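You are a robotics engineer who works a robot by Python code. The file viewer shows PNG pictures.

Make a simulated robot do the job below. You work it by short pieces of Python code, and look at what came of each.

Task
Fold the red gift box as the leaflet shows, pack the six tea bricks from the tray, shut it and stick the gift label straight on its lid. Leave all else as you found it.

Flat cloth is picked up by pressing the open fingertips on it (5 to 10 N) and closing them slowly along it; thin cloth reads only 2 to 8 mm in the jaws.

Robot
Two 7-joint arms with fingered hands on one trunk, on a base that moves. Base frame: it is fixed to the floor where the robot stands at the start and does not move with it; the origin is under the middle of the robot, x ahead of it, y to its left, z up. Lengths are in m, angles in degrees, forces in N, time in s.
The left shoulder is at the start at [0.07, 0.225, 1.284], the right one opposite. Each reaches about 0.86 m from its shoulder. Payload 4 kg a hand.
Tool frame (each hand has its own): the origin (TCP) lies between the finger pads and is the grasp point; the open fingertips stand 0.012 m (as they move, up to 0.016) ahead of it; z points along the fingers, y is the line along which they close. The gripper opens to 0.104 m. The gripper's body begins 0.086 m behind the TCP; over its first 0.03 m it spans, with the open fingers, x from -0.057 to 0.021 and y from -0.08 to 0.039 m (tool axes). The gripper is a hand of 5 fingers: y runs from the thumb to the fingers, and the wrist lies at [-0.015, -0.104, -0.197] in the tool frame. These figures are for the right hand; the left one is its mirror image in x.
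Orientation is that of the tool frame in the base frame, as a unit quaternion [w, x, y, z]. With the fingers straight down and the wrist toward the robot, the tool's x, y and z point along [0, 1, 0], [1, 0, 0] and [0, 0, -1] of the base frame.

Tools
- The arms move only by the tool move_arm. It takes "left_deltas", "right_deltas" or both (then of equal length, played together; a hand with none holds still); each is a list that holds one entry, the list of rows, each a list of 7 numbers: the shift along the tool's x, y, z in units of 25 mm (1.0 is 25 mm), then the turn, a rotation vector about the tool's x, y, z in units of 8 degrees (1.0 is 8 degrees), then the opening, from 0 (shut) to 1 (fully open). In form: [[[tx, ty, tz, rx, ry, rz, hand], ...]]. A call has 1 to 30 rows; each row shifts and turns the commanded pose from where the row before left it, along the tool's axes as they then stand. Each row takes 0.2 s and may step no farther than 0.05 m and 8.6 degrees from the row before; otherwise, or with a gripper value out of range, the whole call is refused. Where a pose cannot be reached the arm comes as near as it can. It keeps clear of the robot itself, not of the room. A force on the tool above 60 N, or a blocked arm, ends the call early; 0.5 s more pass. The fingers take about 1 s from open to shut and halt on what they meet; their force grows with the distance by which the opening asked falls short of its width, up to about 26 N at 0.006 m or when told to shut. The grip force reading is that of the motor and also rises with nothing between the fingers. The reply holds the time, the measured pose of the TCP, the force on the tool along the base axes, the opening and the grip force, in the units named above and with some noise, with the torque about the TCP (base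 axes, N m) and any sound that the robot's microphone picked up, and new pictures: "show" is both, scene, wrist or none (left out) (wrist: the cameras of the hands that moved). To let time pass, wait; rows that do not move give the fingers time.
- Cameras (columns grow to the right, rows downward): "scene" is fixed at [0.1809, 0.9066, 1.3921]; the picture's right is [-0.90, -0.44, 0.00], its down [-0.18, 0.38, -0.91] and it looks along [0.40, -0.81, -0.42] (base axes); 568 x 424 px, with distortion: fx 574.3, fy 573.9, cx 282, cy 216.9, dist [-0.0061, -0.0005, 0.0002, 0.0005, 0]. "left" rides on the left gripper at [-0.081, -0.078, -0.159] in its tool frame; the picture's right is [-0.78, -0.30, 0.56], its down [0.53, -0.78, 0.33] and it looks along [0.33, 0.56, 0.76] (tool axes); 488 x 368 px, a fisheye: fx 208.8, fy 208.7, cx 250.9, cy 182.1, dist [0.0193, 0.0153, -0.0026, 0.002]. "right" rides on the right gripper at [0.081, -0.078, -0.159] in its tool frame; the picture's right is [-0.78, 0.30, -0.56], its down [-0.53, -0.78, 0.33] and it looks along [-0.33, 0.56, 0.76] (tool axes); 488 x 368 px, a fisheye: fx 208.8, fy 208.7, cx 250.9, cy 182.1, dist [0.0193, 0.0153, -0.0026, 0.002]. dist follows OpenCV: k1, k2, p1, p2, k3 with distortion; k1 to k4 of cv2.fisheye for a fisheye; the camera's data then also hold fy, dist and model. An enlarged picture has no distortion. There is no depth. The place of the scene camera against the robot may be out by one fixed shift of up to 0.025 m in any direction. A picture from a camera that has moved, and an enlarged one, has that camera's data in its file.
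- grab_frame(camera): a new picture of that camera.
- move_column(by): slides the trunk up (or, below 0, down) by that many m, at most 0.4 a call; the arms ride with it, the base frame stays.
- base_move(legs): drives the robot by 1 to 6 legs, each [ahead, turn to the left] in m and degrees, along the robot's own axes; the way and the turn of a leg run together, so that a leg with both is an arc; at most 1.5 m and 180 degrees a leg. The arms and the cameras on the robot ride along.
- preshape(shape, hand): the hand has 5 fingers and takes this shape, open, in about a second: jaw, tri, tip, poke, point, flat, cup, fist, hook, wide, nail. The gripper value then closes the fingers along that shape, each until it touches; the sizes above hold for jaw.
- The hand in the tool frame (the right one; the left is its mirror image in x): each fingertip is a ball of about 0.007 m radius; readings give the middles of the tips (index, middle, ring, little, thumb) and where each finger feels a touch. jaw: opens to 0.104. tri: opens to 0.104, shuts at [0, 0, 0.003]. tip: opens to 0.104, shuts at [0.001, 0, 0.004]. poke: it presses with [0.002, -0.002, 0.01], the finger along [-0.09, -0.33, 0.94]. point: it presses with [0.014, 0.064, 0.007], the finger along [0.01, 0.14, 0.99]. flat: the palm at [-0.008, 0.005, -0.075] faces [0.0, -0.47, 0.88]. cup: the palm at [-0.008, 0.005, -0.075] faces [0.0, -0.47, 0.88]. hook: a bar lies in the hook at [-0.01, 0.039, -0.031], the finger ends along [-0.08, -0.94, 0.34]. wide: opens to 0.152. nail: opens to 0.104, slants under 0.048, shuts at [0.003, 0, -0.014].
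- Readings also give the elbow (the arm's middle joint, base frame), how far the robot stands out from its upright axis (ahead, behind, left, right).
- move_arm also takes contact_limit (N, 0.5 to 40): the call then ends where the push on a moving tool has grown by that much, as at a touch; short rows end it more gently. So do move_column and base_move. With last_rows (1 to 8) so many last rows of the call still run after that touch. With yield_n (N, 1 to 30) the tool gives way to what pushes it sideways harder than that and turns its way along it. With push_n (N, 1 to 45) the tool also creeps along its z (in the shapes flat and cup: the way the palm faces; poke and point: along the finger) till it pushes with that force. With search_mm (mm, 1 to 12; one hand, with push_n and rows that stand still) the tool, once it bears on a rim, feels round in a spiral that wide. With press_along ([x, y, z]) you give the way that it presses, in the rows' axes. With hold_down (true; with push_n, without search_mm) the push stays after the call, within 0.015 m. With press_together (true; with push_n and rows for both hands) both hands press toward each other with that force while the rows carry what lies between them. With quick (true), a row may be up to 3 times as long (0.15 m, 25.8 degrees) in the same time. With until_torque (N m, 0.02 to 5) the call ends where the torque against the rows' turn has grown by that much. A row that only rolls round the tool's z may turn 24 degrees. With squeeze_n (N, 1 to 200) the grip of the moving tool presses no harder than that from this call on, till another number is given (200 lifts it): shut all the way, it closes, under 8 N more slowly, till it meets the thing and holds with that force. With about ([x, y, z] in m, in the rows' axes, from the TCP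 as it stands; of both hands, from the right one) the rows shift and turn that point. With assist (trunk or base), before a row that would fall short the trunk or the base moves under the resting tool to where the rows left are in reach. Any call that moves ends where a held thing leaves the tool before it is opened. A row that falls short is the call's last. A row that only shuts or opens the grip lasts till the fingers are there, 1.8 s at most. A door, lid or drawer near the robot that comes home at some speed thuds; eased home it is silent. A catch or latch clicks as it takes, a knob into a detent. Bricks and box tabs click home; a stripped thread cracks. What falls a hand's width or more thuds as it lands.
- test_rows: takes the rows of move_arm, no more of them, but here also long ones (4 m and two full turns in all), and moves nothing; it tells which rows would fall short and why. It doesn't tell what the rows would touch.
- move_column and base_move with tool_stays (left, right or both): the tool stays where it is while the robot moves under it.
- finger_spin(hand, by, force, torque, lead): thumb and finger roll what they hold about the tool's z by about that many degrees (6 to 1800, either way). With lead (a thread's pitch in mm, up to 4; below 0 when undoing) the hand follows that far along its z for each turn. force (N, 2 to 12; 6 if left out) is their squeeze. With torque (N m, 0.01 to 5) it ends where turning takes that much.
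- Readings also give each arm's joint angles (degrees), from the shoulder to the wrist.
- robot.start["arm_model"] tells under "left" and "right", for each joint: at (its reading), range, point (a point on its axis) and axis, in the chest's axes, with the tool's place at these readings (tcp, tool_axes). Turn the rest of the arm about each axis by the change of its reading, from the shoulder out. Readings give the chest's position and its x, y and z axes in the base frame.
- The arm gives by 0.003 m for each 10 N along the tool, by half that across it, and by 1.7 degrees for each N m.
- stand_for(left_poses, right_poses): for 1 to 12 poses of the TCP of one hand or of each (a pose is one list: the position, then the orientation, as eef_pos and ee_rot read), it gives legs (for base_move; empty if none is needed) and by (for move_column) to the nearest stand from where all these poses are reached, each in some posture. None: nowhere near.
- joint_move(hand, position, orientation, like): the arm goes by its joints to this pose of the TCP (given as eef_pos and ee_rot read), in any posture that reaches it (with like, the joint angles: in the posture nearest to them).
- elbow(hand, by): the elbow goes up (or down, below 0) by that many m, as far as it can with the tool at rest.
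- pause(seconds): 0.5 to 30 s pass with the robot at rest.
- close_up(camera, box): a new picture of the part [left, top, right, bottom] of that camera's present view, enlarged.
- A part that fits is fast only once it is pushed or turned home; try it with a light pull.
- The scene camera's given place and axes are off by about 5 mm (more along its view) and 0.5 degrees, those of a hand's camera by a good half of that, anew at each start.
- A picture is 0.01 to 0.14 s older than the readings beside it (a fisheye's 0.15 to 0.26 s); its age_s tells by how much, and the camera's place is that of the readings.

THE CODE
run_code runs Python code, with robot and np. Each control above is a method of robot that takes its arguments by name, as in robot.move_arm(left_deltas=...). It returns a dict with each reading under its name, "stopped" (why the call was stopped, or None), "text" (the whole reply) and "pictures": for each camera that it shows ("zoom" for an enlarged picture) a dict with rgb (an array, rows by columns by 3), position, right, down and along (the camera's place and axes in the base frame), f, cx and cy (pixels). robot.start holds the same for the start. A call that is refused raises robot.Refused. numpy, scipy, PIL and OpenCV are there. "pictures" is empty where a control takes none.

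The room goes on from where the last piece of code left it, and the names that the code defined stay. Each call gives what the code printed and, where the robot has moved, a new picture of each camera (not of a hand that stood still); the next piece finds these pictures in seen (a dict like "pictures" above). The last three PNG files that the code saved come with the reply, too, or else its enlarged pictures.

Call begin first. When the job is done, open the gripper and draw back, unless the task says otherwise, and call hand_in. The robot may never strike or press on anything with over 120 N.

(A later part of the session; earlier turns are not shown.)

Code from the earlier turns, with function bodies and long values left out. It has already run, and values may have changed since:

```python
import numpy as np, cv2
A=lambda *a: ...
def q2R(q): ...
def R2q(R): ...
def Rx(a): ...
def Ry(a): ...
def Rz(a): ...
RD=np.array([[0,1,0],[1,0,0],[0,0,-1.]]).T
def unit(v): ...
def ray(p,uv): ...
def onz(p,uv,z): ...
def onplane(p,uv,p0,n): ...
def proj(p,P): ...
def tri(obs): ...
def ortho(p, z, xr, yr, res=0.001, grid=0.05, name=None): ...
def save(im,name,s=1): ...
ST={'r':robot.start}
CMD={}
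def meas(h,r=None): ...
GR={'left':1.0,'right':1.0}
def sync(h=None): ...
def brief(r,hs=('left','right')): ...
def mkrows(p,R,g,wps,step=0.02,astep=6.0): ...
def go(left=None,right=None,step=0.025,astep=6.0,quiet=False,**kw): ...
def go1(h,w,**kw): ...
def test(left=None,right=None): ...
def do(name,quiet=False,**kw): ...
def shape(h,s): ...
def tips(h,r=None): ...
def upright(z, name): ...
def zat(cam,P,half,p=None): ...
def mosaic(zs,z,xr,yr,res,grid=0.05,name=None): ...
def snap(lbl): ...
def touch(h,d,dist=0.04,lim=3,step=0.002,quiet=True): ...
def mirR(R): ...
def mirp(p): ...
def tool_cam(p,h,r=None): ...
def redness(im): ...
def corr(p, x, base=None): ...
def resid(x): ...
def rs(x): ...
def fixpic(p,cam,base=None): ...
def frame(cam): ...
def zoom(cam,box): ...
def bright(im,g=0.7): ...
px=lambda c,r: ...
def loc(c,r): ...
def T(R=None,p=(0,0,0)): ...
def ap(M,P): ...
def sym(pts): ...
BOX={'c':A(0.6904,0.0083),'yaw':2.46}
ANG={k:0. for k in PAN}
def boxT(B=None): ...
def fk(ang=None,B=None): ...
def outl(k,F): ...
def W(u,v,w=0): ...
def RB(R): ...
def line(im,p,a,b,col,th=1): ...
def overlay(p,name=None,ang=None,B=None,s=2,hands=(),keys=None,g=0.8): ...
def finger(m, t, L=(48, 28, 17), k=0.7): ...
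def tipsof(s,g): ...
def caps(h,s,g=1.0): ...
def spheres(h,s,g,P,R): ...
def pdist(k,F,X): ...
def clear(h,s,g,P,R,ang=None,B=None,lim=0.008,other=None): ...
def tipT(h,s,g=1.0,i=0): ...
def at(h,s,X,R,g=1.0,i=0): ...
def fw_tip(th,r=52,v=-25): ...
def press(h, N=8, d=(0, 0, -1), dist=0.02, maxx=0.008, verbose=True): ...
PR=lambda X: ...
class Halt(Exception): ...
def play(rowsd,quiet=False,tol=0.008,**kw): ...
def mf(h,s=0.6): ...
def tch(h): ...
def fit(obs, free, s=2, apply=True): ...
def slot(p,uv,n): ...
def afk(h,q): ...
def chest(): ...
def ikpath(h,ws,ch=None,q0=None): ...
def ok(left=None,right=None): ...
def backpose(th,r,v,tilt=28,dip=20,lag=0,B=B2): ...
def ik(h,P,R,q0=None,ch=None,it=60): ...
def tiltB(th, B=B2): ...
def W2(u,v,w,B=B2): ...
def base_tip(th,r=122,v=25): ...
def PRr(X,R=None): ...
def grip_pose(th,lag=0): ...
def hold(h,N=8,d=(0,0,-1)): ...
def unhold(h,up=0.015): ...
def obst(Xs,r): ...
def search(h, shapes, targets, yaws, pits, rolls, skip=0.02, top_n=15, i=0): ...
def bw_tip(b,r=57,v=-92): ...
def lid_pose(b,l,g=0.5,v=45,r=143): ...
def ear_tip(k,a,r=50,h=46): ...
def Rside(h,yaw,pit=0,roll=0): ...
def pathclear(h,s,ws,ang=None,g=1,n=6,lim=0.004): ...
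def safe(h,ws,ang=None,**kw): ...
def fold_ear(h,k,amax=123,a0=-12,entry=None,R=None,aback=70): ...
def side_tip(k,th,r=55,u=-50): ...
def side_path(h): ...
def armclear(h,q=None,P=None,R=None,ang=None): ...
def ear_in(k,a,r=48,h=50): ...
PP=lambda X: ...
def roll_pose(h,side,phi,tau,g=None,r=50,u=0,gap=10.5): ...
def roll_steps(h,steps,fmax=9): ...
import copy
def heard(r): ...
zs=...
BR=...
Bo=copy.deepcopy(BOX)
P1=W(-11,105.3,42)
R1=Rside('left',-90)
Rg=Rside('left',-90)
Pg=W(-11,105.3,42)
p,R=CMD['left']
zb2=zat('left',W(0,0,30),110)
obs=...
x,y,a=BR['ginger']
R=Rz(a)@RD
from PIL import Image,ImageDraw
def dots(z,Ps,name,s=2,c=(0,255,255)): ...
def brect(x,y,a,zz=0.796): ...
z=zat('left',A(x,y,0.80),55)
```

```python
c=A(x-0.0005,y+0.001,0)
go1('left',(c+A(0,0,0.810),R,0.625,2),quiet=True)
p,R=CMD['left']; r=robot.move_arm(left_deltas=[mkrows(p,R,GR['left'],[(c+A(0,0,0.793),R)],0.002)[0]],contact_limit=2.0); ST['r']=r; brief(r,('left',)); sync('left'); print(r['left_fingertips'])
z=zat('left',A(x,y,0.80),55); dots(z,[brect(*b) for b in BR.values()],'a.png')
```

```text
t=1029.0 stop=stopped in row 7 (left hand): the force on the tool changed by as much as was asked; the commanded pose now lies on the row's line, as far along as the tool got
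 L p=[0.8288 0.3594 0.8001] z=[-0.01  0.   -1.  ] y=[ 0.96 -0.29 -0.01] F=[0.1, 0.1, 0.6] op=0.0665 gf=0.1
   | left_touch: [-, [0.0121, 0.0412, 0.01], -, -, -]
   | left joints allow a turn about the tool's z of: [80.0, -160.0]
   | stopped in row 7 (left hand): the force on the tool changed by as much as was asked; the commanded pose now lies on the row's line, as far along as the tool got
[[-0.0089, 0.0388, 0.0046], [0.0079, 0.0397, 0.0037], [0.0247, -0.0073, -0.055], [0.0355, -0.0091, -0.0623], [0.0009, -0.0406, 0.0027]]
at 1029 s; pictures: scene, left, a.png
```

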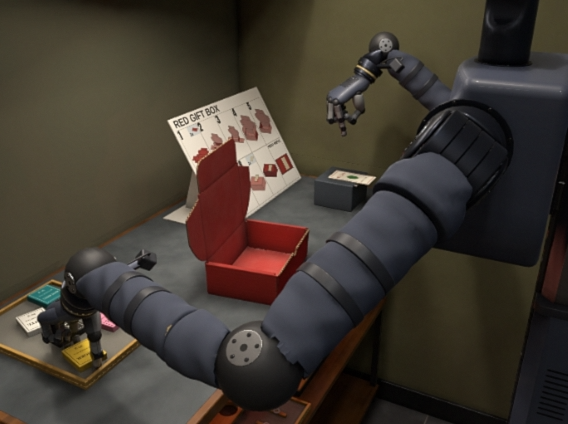

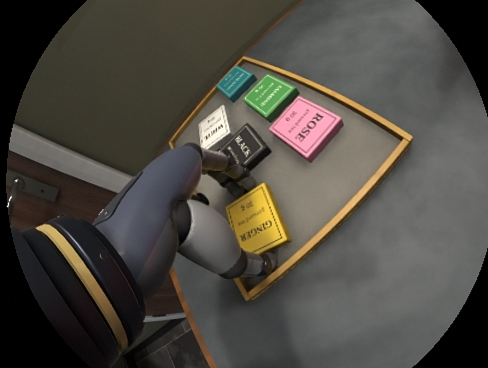

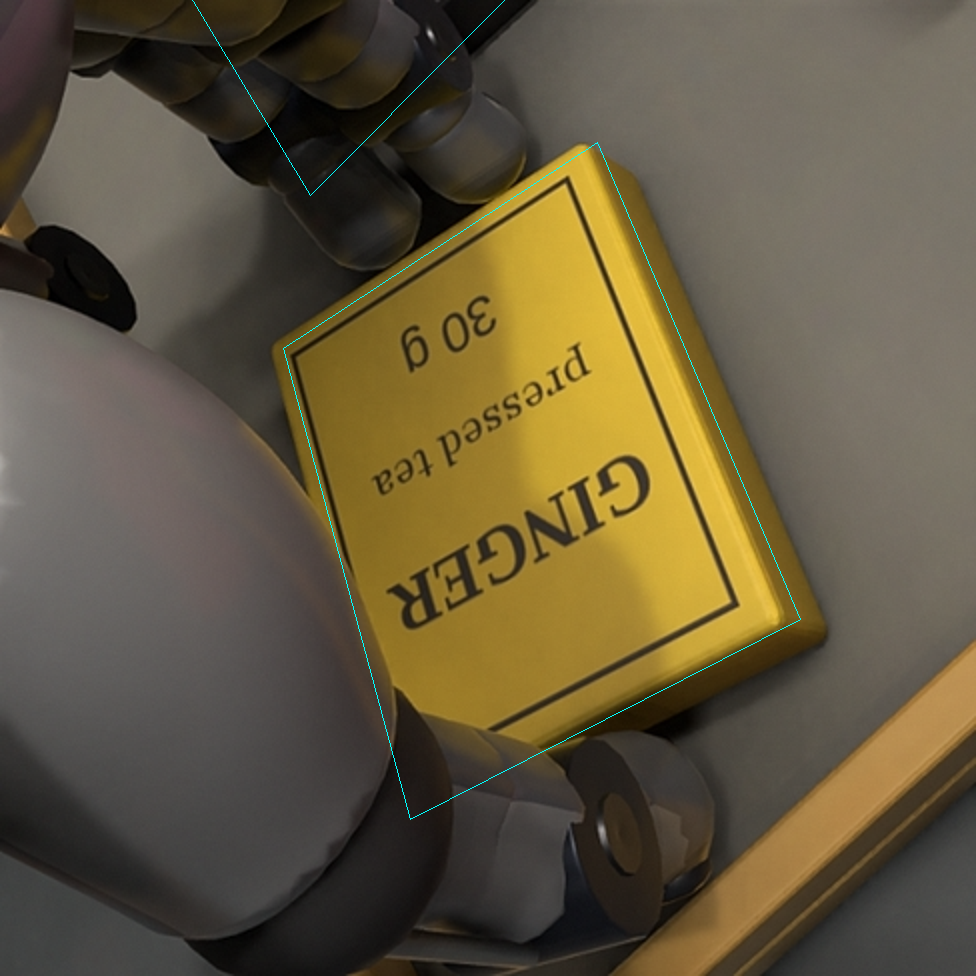

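```python
zc=zat('left',A(0.862,0.257,0.80),45); save(zc['rgb'],'a.png',2)
zs2=[zat('left',A(x_,y_,0.796),45) for x_,y_ in ((0.935,0.25),(1.02,0.25),(0.98,0.33),(0.90,0.32))]+[zc]
mosaic(zs2,0.7995,(0.75,1.09),(0.18,0.46),0.00033,name='m2.png')
mosaic(zs,0.7995,(0.75,1.09),(0.18,0.46),0.00033,name='m.png')
```

```text
at 1029 s; pictures: a.png, m2.png, m.png
```

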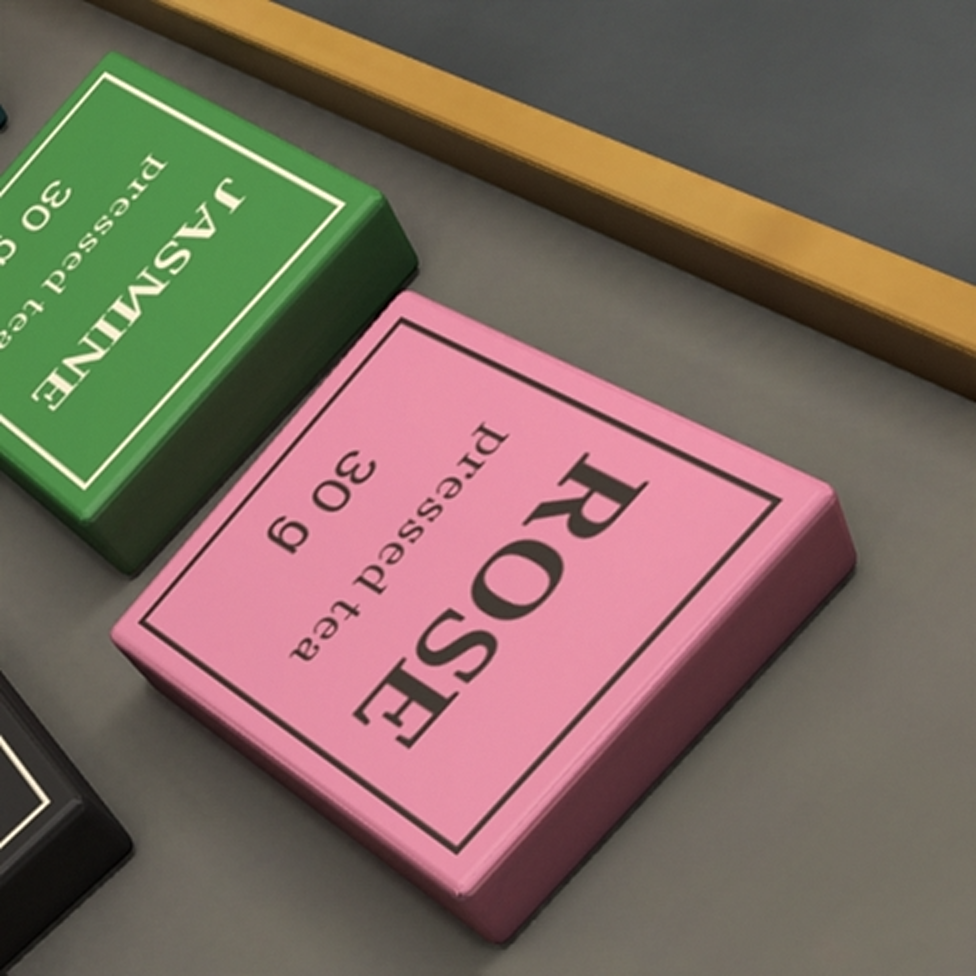

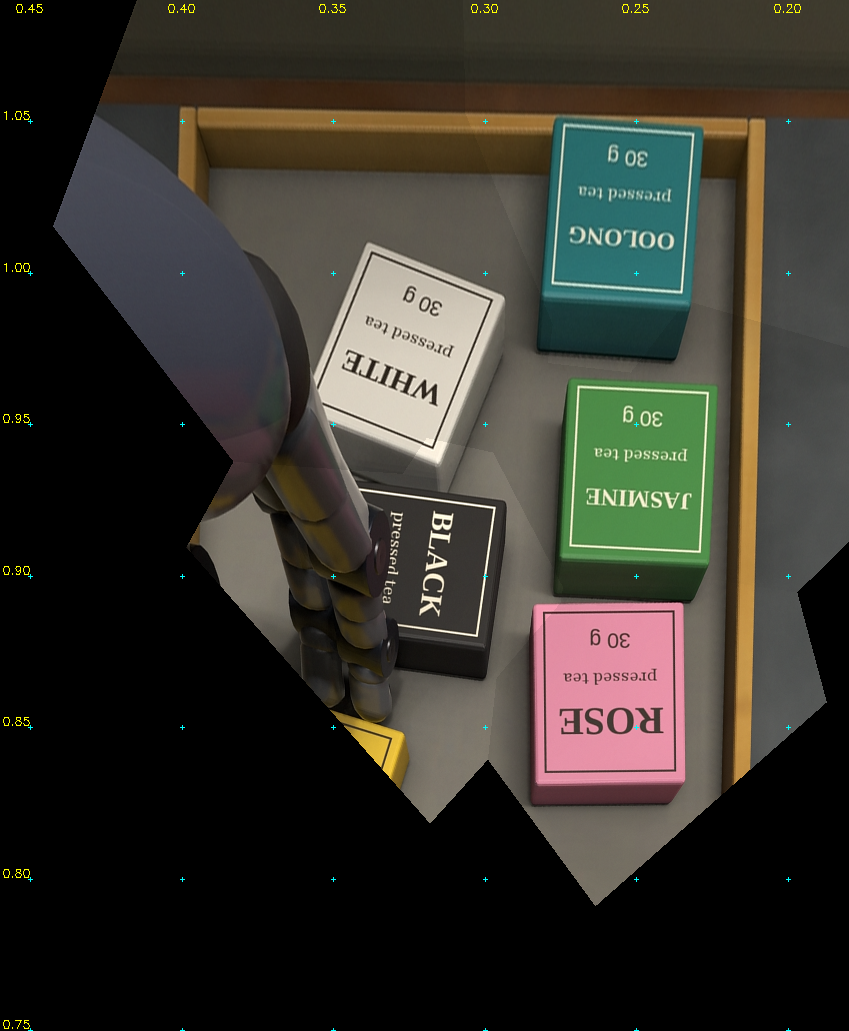

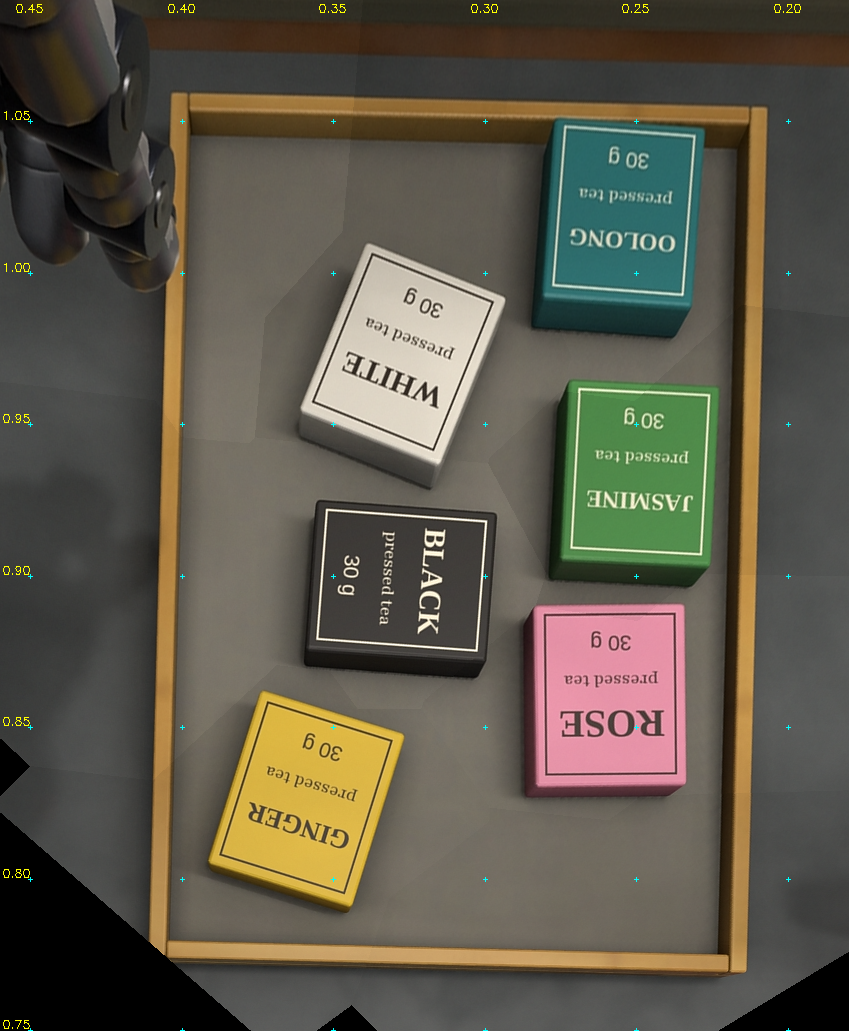

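```python
BR.update(rose=(0.8613,0.2587,0.0),jasmine=(0.9346,0.2491,-2.4),oolong=(1.0204,0.2544,-3.5),white=(0.9738,0.327,-21.6),black=(0.9039,0.3253,-96.6))
p=A(0.8272,0.3592,0.8005); R=Rz(-16.9)@RD
go1('left',(p,R,0.625),quiet=True)
r=go1('left',(p,R,0.0,1),quiet=True,squeeze_n=7); print(mf('left')); brief(ST['r'],('left',)); print(ST['r']['left_fingertips'])
r=go1('left',(p+A(0,0,0.03),R,0.0),step=0.008,quiet=True); print(mf('left')); brief(ST['r'],('left',))
z=zat('left',CMD['left'][0],60); P_,R_=meas('left'); dots(z,[brect(P_[0],P_[1],-16.9,P_[2]-0.001)],'a.png')
```

```text
[-0.16 -0.24  0.17]
t=1031.2 stop=None
 L p=[0.828  0.3587 0.7993] z=[ 0.  0. -1.] y=[ 0.96 -0.29  0.  ] F=[-0.5, 0.5, -0.1] op=0.0552 gf=7.3
   | left_mean force: [-0.16, -0.24, 0.17]
   | left_touch: [[-0.0086, 0.0309, 0.0034], [0.0088, 0.0311, 0.0049], -, -, [-0.0002, -0.0299, 0.0022]]
   | right_mean force: [0.09, -0.11, -0.07]
[[-0.0087, 0.0352, 0.0036], [0.0077, 0.0371, 0.0037], [0.0249, -0.0084, -0.0618], [0.0355, -0.0074, -0.0678], [0.001, -0.0352, 0.0029]]
[-0.07  0.04 -0.38]
t=1033.1 stop=None
 L p=[0.8285 0.3591 0.83  ] z=[ 0.  0. -1.] y=[ 0.96 -0.29  0.  ] F=[-0.3, -0.7, -1.5] op=0.0555 gf=7.1
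   | left_mean force: [-0.07, 0.04, -0.38]
   | left_touch: [[-0.0091, 0.0304, 0.0042], [0.008, 0.0303, 0.0044], -, -, [0.0, -0.0298, 0.0028]]
   | right_mean force: [0.21, 0.21, -0.14]
at 1033 s; pictures: scene, left, a.png
```

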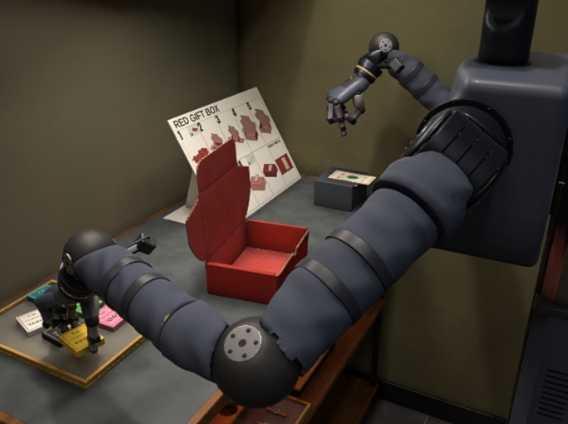

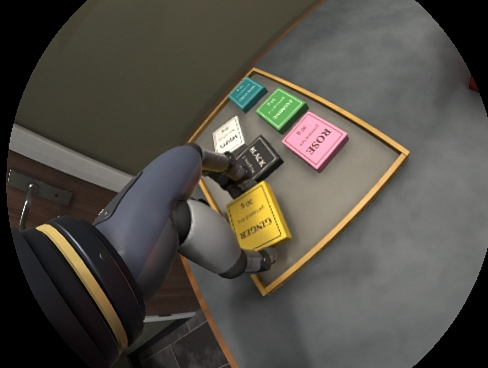

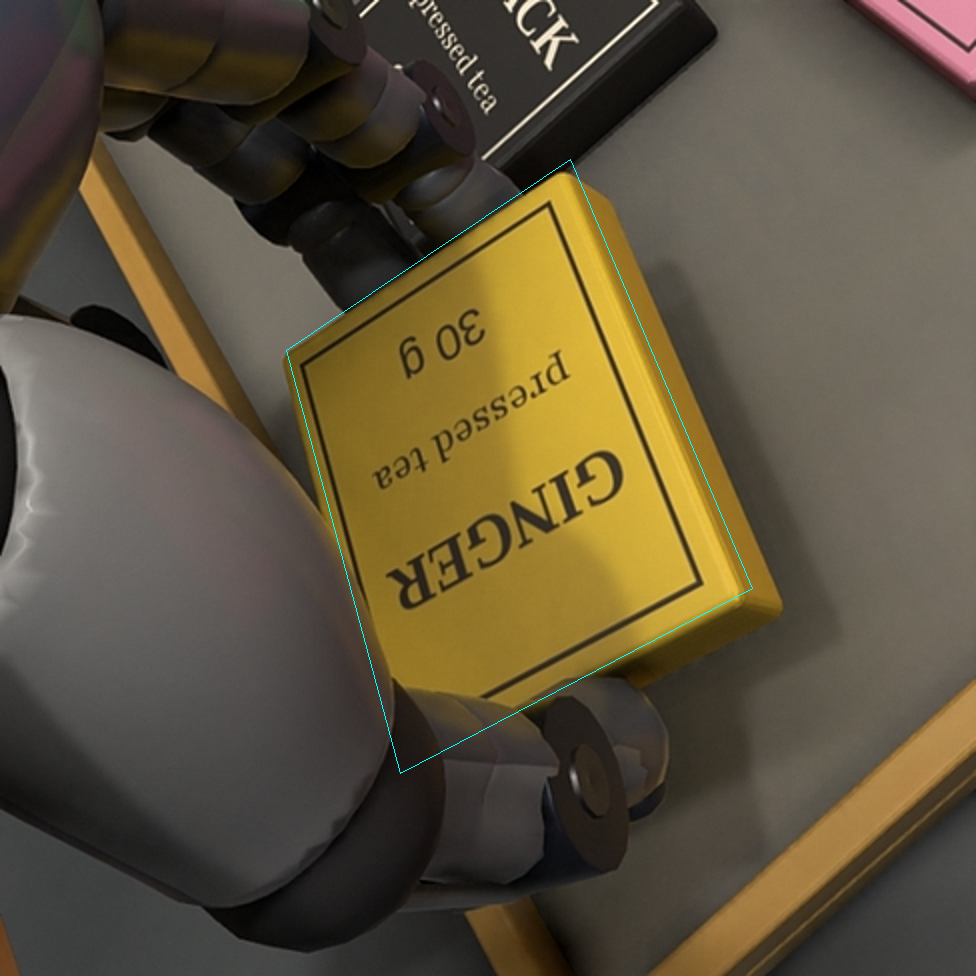

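```python
def carry_place(u,v,layer,R=None,gopen=0.625,via=True):
    R=RB(RD) if R is None else R
    p,R0=CMD['left']; g=GR['left']
    w0=12.7+12*layer
    ws=[(A(p[0]-0.01,p[1]+0.01,0.88),R0,g),(A(0.70,0.31,0.90),RD,g),(A(0.665,0.16,0.90),R,g),(W(u-12,v,115),R,g),(W(u,v,75),R,g),(W(u,v,w0+8),R,g)]
    chk=[(a,b,0.55) for a,b,c in ws]
    assert pathclear('left','tri',chk[:-1],None,0.55) ; assert ok(left=ws)
    r=go1('left',ws[:4],step=0.02,quiet=True)
    r=go1('left',ws[4:],step=0.012,quiet=True)
    do('pause',quiet=True,seconds=0.5)
    p=CMD['left'][0]; r=robot.move_arm(left_deltas=[mkrows(p,R,g,[(W(u,v,w0-3),R)],0.0015)[0]],contact_limit=1.5); ST['r']=r; sync('left'); GR['left']=g
    pm=meas('left')[0]; print('stop',r['stopped'] is not None,'w',round((pm[2]-W(0,0,0)[2])*1000,1),r['left_force'],r['left_opening'],heard(r))
    return W(u,v,0)*A(1,1,0)+A(0,0,pm[2]),R
def release(P,R,gopen=0.625):
    r=go1('left',(P+A(0,0,0.0003),R,gopen,4),quiet=True); h1=heard(r)
    uh=boxT()[:3,0]
    r=go1('left',[(P+A(0,0,0.03),R,gopen),(P*A(1,1,0)+A(0,0,0.90)-uh*0.012,R,gopen)],step=0.012,quiet=True); print(h1+heard(r))
    do('pause',quiet=True,seconds=0.5)
P,R=carry_place(-3,-61,0)
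z=zat('left',W(0,-40,10),80); save(z['rgb'],'a.png',2)
```

```text
stop True w 13.4 [0.0, 0.1, 0.6] 0.0552 []
at 1045 s; pictures: scene, left, a.png
```

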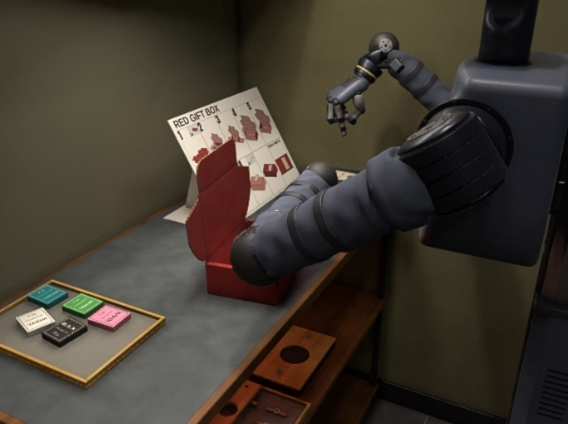

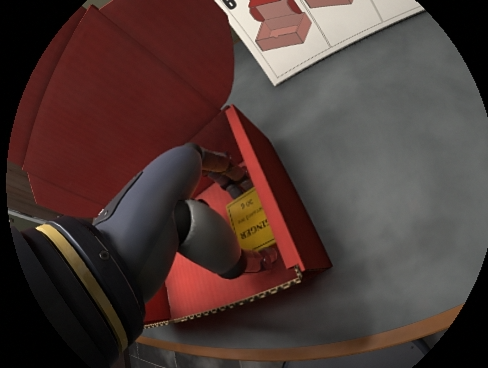

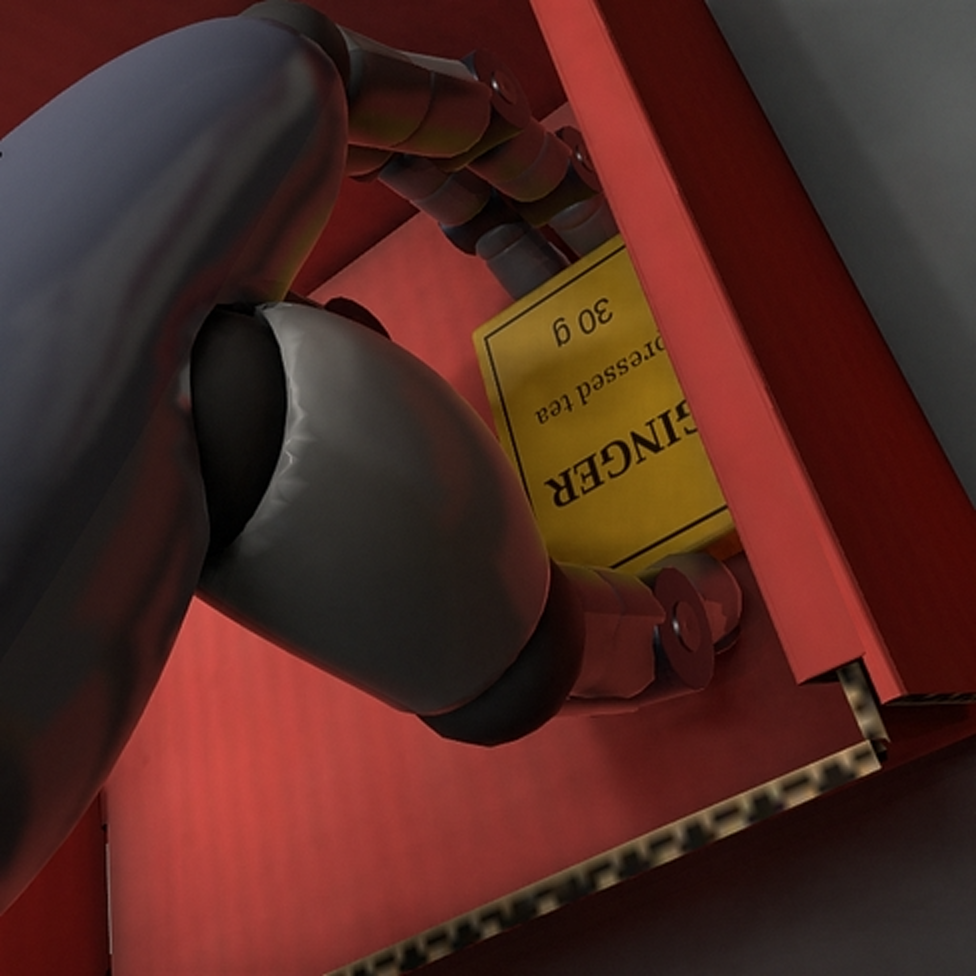

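```python
release(P,R)
z=zat('left',W(0,-20,10),85); save(z['rgb'],'a.png',2)
x,y,a=BR['black']; Rk=Rz(a+180)@RD
back=[(A(0.665,0.16,0.90),RD,0.64),(A(0.70,0.31,0.90),RD,0.64)]
ws=back+[(A(0.82,0.36,0.89),Rz(20)@RD,0.64),(A(x,y,0.86),Rk,0.64),(A(x,y,0.80),Rk,0.64)]
print(ok(left=ws),pathclear('left','tri',ws[:-1],None,0.64))
print(armclear('left',P=A(x,y,0.80),R=Rk))
```

```text
[]
True True
('fL', 82, 'table', 174, 'obst', 152, array([0.59, 0.33, 1.05]))
at 1050 s; pictures: scene, left, a.png
```

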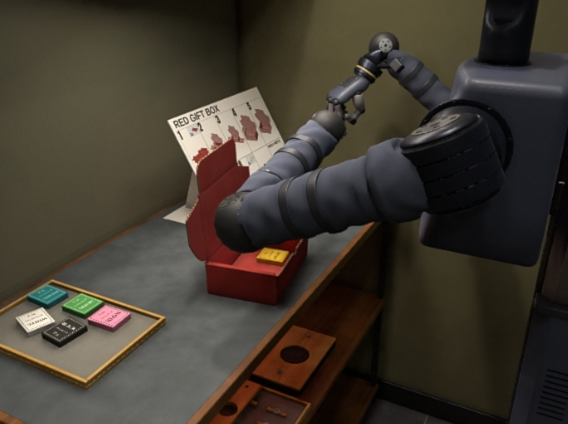

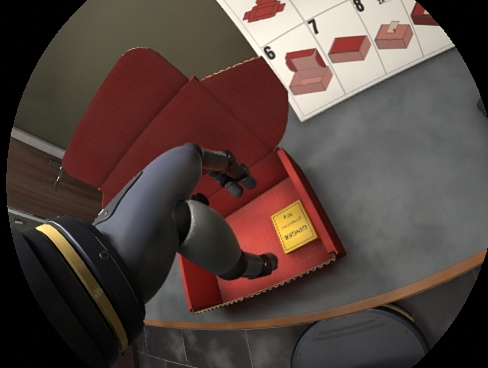

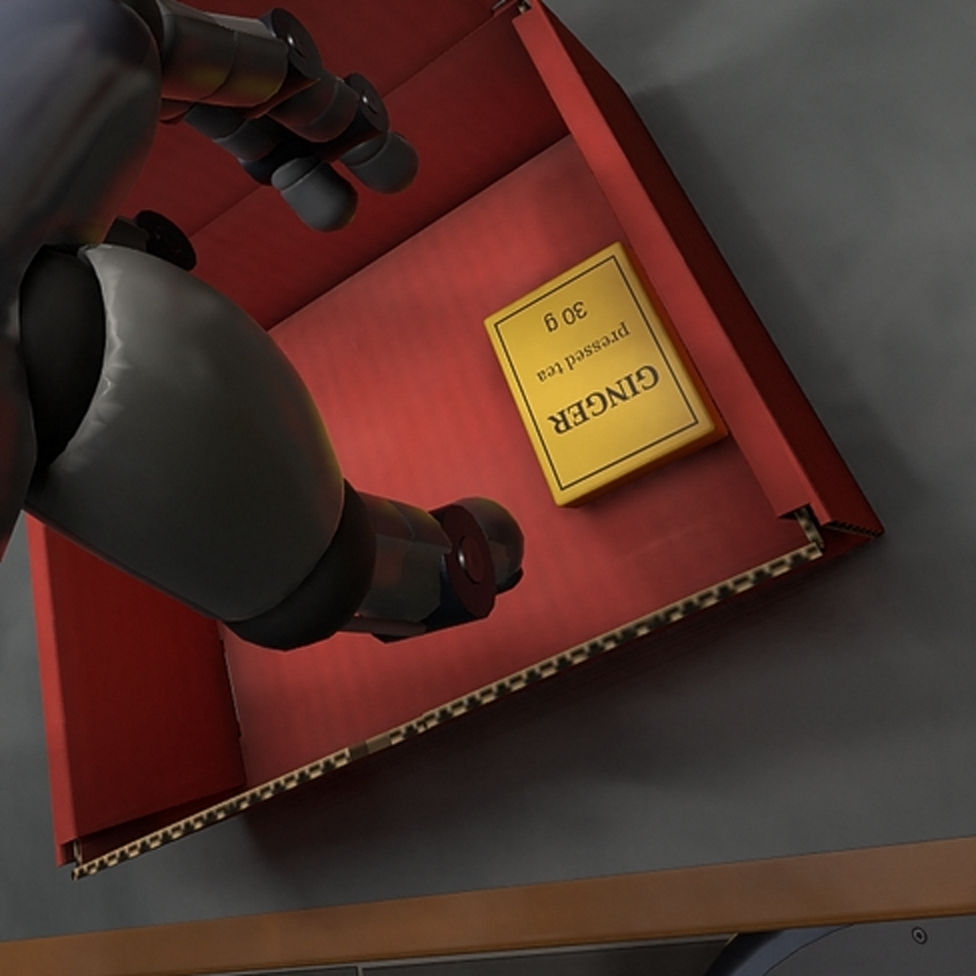

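```python
zg=z
obs=[(zg,(88,835),'sL',(6.4,68.5)),(zg,(76,878),'F',(67.5,-105.5)),(zg,(821,551),'F',(67.5,105.5)),(zg,(812,503),'SR',(68,-68.5)),(zg,(400,242),'base',(70.5,-100),(70.5,100)),(zg,(243,784),'base',(-70.5,101.1)),(zg,(232,680),'base',(-70.5,101.1),(70.5,101.1))]
fit(obs[1:3]+obs[4:],['x','y','yaw','F'])
def inbox(z,uvs,w):
    Ti=np.linalg.inv(boxT()); return [np.round(ap(Ti,onz(z,A(*uv)/2-0.25,W(0,0,w)[2]))[:2]*1000,1) for uv in uvs]
print(inbox(zg,[(483,321),(619,240),(717,421),(561,500)],13))
safe('left',back)
shape('left','point'); print(ST['r']['left_fingertips'])
Rd=Rz(-10)@Ry(-20)@RD
def ptip(X,R): return X-R@A(*ST['r']['left_fingertips'][0])
x,y,a=BR['rose']; X=A(x,y,0.7995+0.007)
for dz in (0.05,0.005): print(clear('left','point',1.0,ptip(X+A(0,0,dz),Rd),Rd,lim=0.05))
print(clear('left','point',1.0,ptip(X+A(-0.02,0.01,0),Rd),Rd,lim=0.05))
```

```text
fit {'F': 82.9} [ 0.7011 -0.0288] {'yaw': 7.339} res [-1.2 -0.3  1.6  0.3  2.3  1.5  0.8 -1.5]
[array([[ 19.9, -37. ,  13. ]]), array([[ 20.3, -86.3,  13. ]]), array([[-37.3, -87.2,  13. ]]), array([[-37.7, -38.7,  13. ]])]
[[-0.0142, 0.067, -0.0025], [0.0105, -0.0065, -0.0553], [0.0255, -0.0106, -0.0576], [0.0381, -0.0097, -0.0623], [-0.018, 0.0321, -0.0272]]
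{}
{'table': ('i2', 18)}
{'table': ('i2', 13)}
at 1056 s; pictures: scene, left
```

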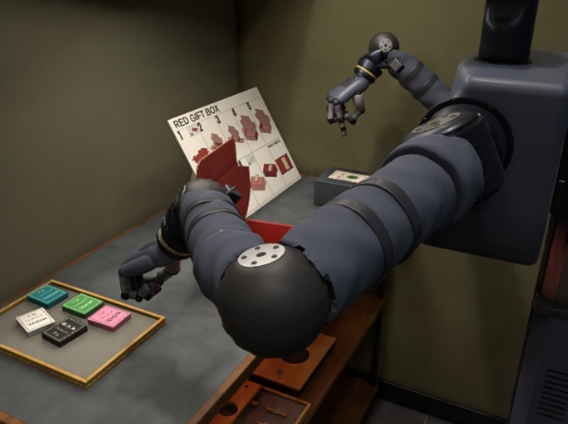

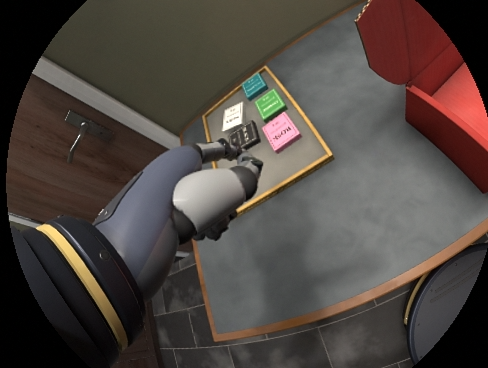

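```python
def drag(name,d,lean=15,yaw=-10,N=2.0):
    x,y,a=BR[name]; Rd=Rz(yaw)@Ry(-lean)@RD; X=A(x,y,0.7995+0.007)
    ws=[(ptip(X+A(-0.01,0.02,0.06),Rd),Rd,1.0),(ptip(X+A(0,0,0.007),Rd),Rd,1.0)]
    assert ok(left=ws+[(ptip(X-A(0,0,0.003),Rd),Rd,1.0)]); assert pathclear('left','point',ws[:1],None,1.0)
    go1('left',ws[:1],quiet=True); go1('left',ws[1:],step=0.012,quiet=True)
    press('left',N+1,dist=0.012,maxx=0.003,verbose=False); print(mf('left'),tch('left'))
    p,R=CMD['left']; go1('left',(p+A(*d,0),R),step=0.003,quiet=True); print(mf('left'))
    p,R=CMD['left']; go1('left',(p+A(0,0,0.05),R),step=0.012,quiet=True); do('pause',quiet=True,seconds=0.5)
drag('rose',(-0.022,0.006))
zs2=[zat('left',A(x_,y_,0.796),50) for x_,y_ in ((0.935,0.25),(1.02,0.25),(0.98,0.33),(0.90,0.32),(0.84,0.26),(0.8,0.3))]
mosaic(zs2,0.7995,(0.75,1.09),(0.18,0.46),0.00033,name='m2.png')
```

```text
[ 0.11 -0.47  1.8 ] [[-0.0144, 0.0614, 0.0052], None, None, None, None]
[ 0.83 -0.4   2.41]
at 1066 s; pictures: scene, left, m2.png
```

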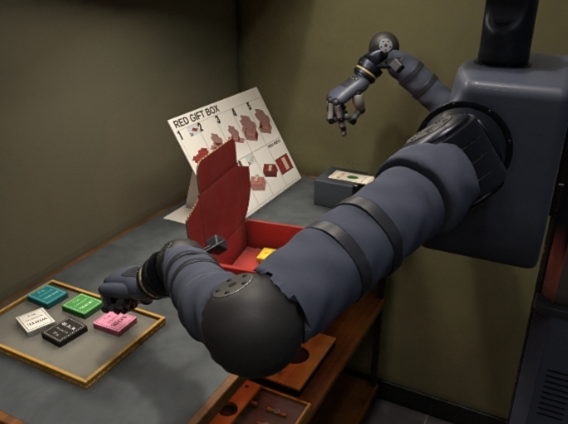

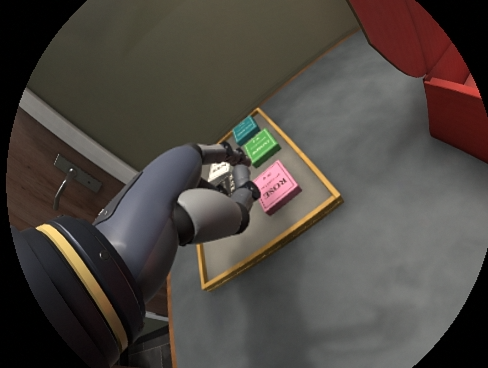

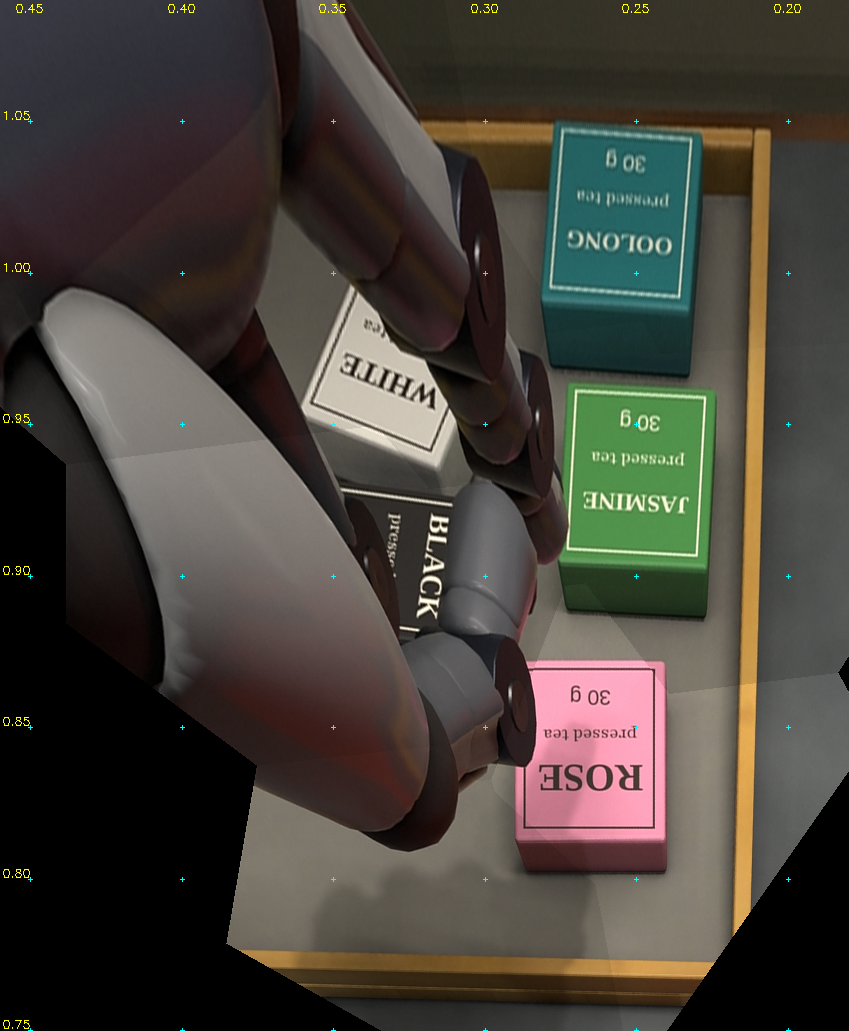

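```python
BR['rose']=(0.8435,0.265,0.0)
def pick(name,yaw=None,g=0.68,lean=0,pre=()):
    x,y,a=BR[name]; a=a if yaw is None else yaw; R=Rz(a)@Ry(-lean)@RD
    ws=list(pre)+[(A(x-0.005,y+0.01,0.87),R,g)]
    assert pathclear('left','tri',ws,None,g); assert ok(left=ws+[(A(x,y,0.80),R,g)])
    go1('left',ws,quiet=True)
    go1('left',(A(x,y,0.815),R,g),step=0.012,quiet=True); do('pause',quiet=True,seconds=0.5)
    p=CMD['left'][0]; r=robot.move_arm(left_deltas=[mkrows(p,R,g,[(A(x,y,0.801),R)],0.003)[0]],contact_limit=2.0); ST['r']=r
    if r['stopped']: sync('left'); print('touched at',meas('left')[0],r['left_touch'])
    else: CMD['left']=(A(x,y,0.801),R)
    if meas('left')[0][2]>0.803: print('too high'); return False
    p=A(x,y,0.8008)
    go1('left',(p,R,0.0,1),quiet=True,squeeze_n=7); f=mf('left'); r=ST['r']; print(f,r['left_opening'],r['left_touch'])
    go1('left',(p+A(0,0,0.03),R,0.0),step=0.008,quiet=True); print(mf('left'),ST['r']['left_opening'])
    z=zat('left',CMD['left'][0],60); P_,R_=meas('left'); dots(z,[[P_+R_@A(i*0.025,j*0.03,0.001) for i,j in ((1,1),(1,-1),(-1,-1),(-1,1))]],'a.png'); ST['zp']=z
    return 0.05<ST['r']['left_opening']<0.062
p,R=CMD['left']; go1('left',(p+A(0,0.03,0.03),R),quiet=True)
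shape('left','tri')
print(pick('rose'))
```

```text
[-0.01 -0.28 -0.38] 0.0547 [[-0.0081, 0.0291, 0.0042], [0.0087, 0.0284, 0.0039], None, None, [-0.0005, -0.0303, 0.0026]]
[-0.03 -0.28 -0.28] 0.0547
True
at 1076 s; pictures: scene, left, a.png
```

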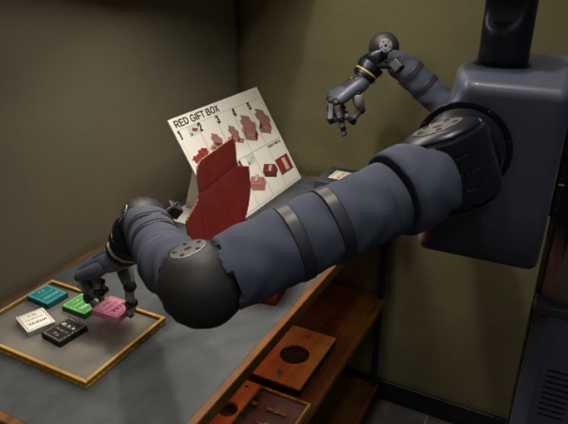

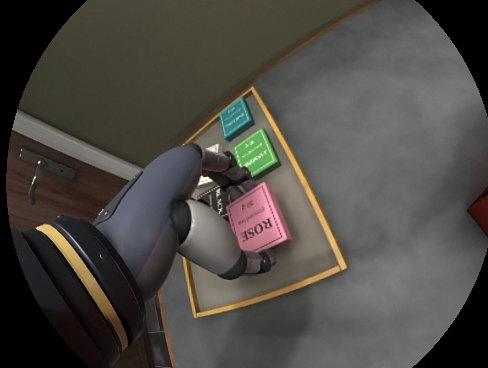

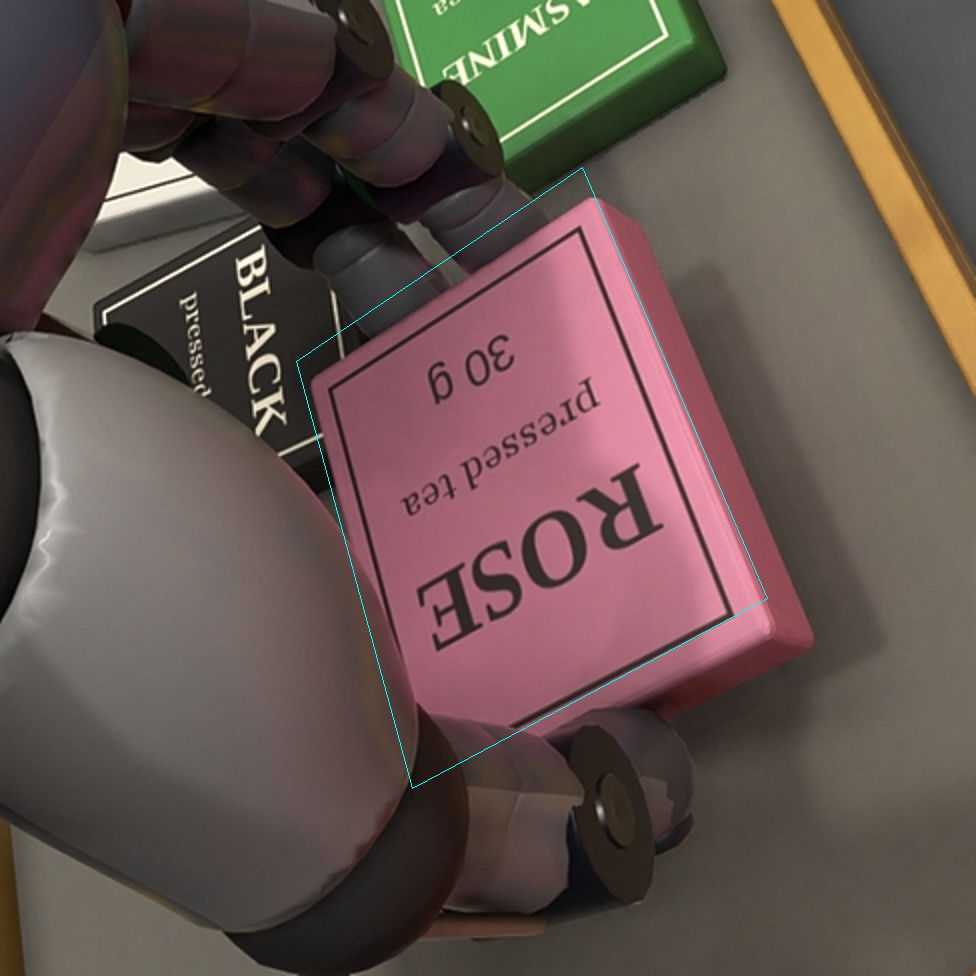

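```python
print(armclear('left',P=W(-5,-10,13),R=RB(RD)))
P,R=carry_place(-5.5,-10.3,0); release(P,R)
zg=zat('left',W(0,-10,10),85); save(zg['rgb'],'b.png',2)
back=[(A(0.665,0.16,0.90),RD,0.68),(A(0.70,0.31,0.90),RD,0.68)]
print(pick('jasmine',g=0.66,pre=back))
```

```text
('F', 103, 'table', 169, 'obst', 220, array([0.59, 0.27, 1.02]))
stop True w 13.6 [-0.3, 0.9, 0.4] 0.0543 []
[]
[-0.04 -0.27  0.33] 0.055 [[-0.0089, 0.029, 0.0045], [0.0075, 0.0306, 0.004], None, None, [0.0003, -0.0316, 0.0031]]
[-0.2   0.22 -0.23] 0.055
True
at 1106 s; pictures: scene, left, b.png, a.png
```

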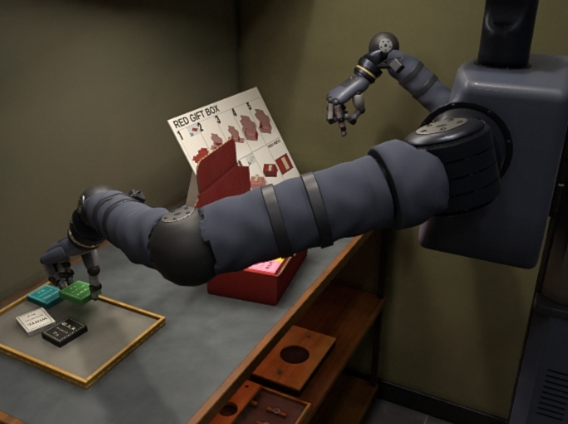

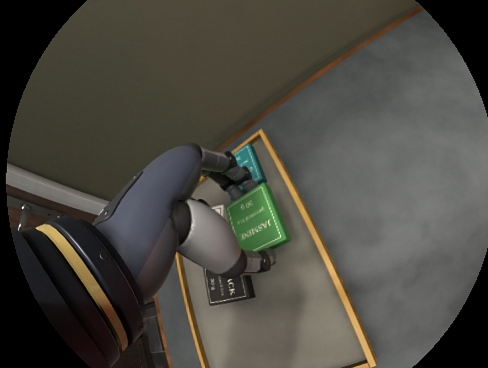

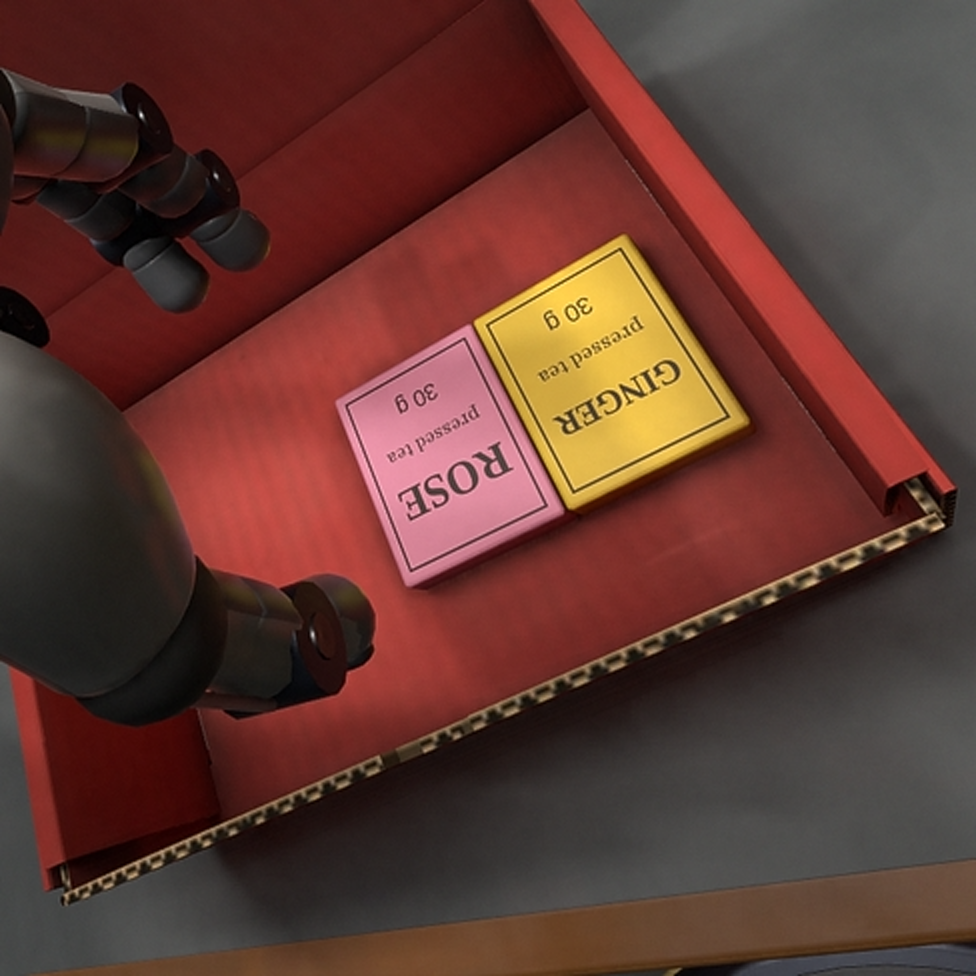

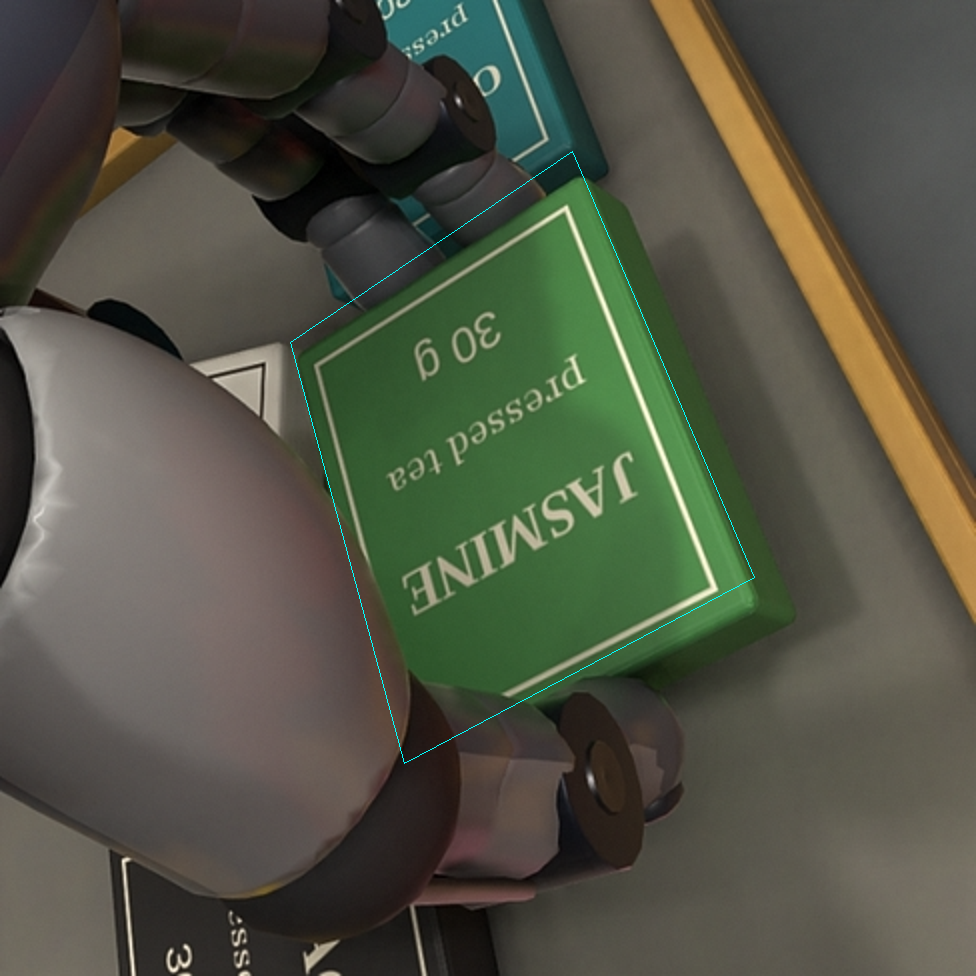

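```python
c=inbox(zg,[(335,403),(472,323),(566,510),(407,585)],13); print(c)
vl=(np.ravel(c[0])[1]+np.ravel(c[3])[1])/2; print(vl)
P,R=carry_place(-5.5,vl+28,0); release(P,R)
zg=zat('left',W(0,10,10),85); save(zg['rgb'],'b.png',2)
x,y,a=BR['black']
print(pick('black',yaw=a+180,g=0.69,pre=back+[(A(0.82,0.36,0.89),Rz(20)@RD,0.69)]))
```

```text
[array([[20.3, 12.7, 13. ]]), array([[ 20.1, -36.9,  13. ]]), array([[-38.2, -36.1,  13. ]]), array([[-37.3,  13.1,  13. ]])]
12.899999999999999
stop True w 13.4 [0.1, -0.3, 0.6] 0.0547 []
[]
[-0.25 -0.18 -0.21] 0.0553 [[-0.009, 0.0294, 0.0041], [0.0089, 0.0295, 0.0042], None, None, [0.0, -0.0309, 0.0028]]
[-0.2  -0.14 -0.19] 0.0553
True
at 1137 s; pictures: scene, left, b.png, a.png
```

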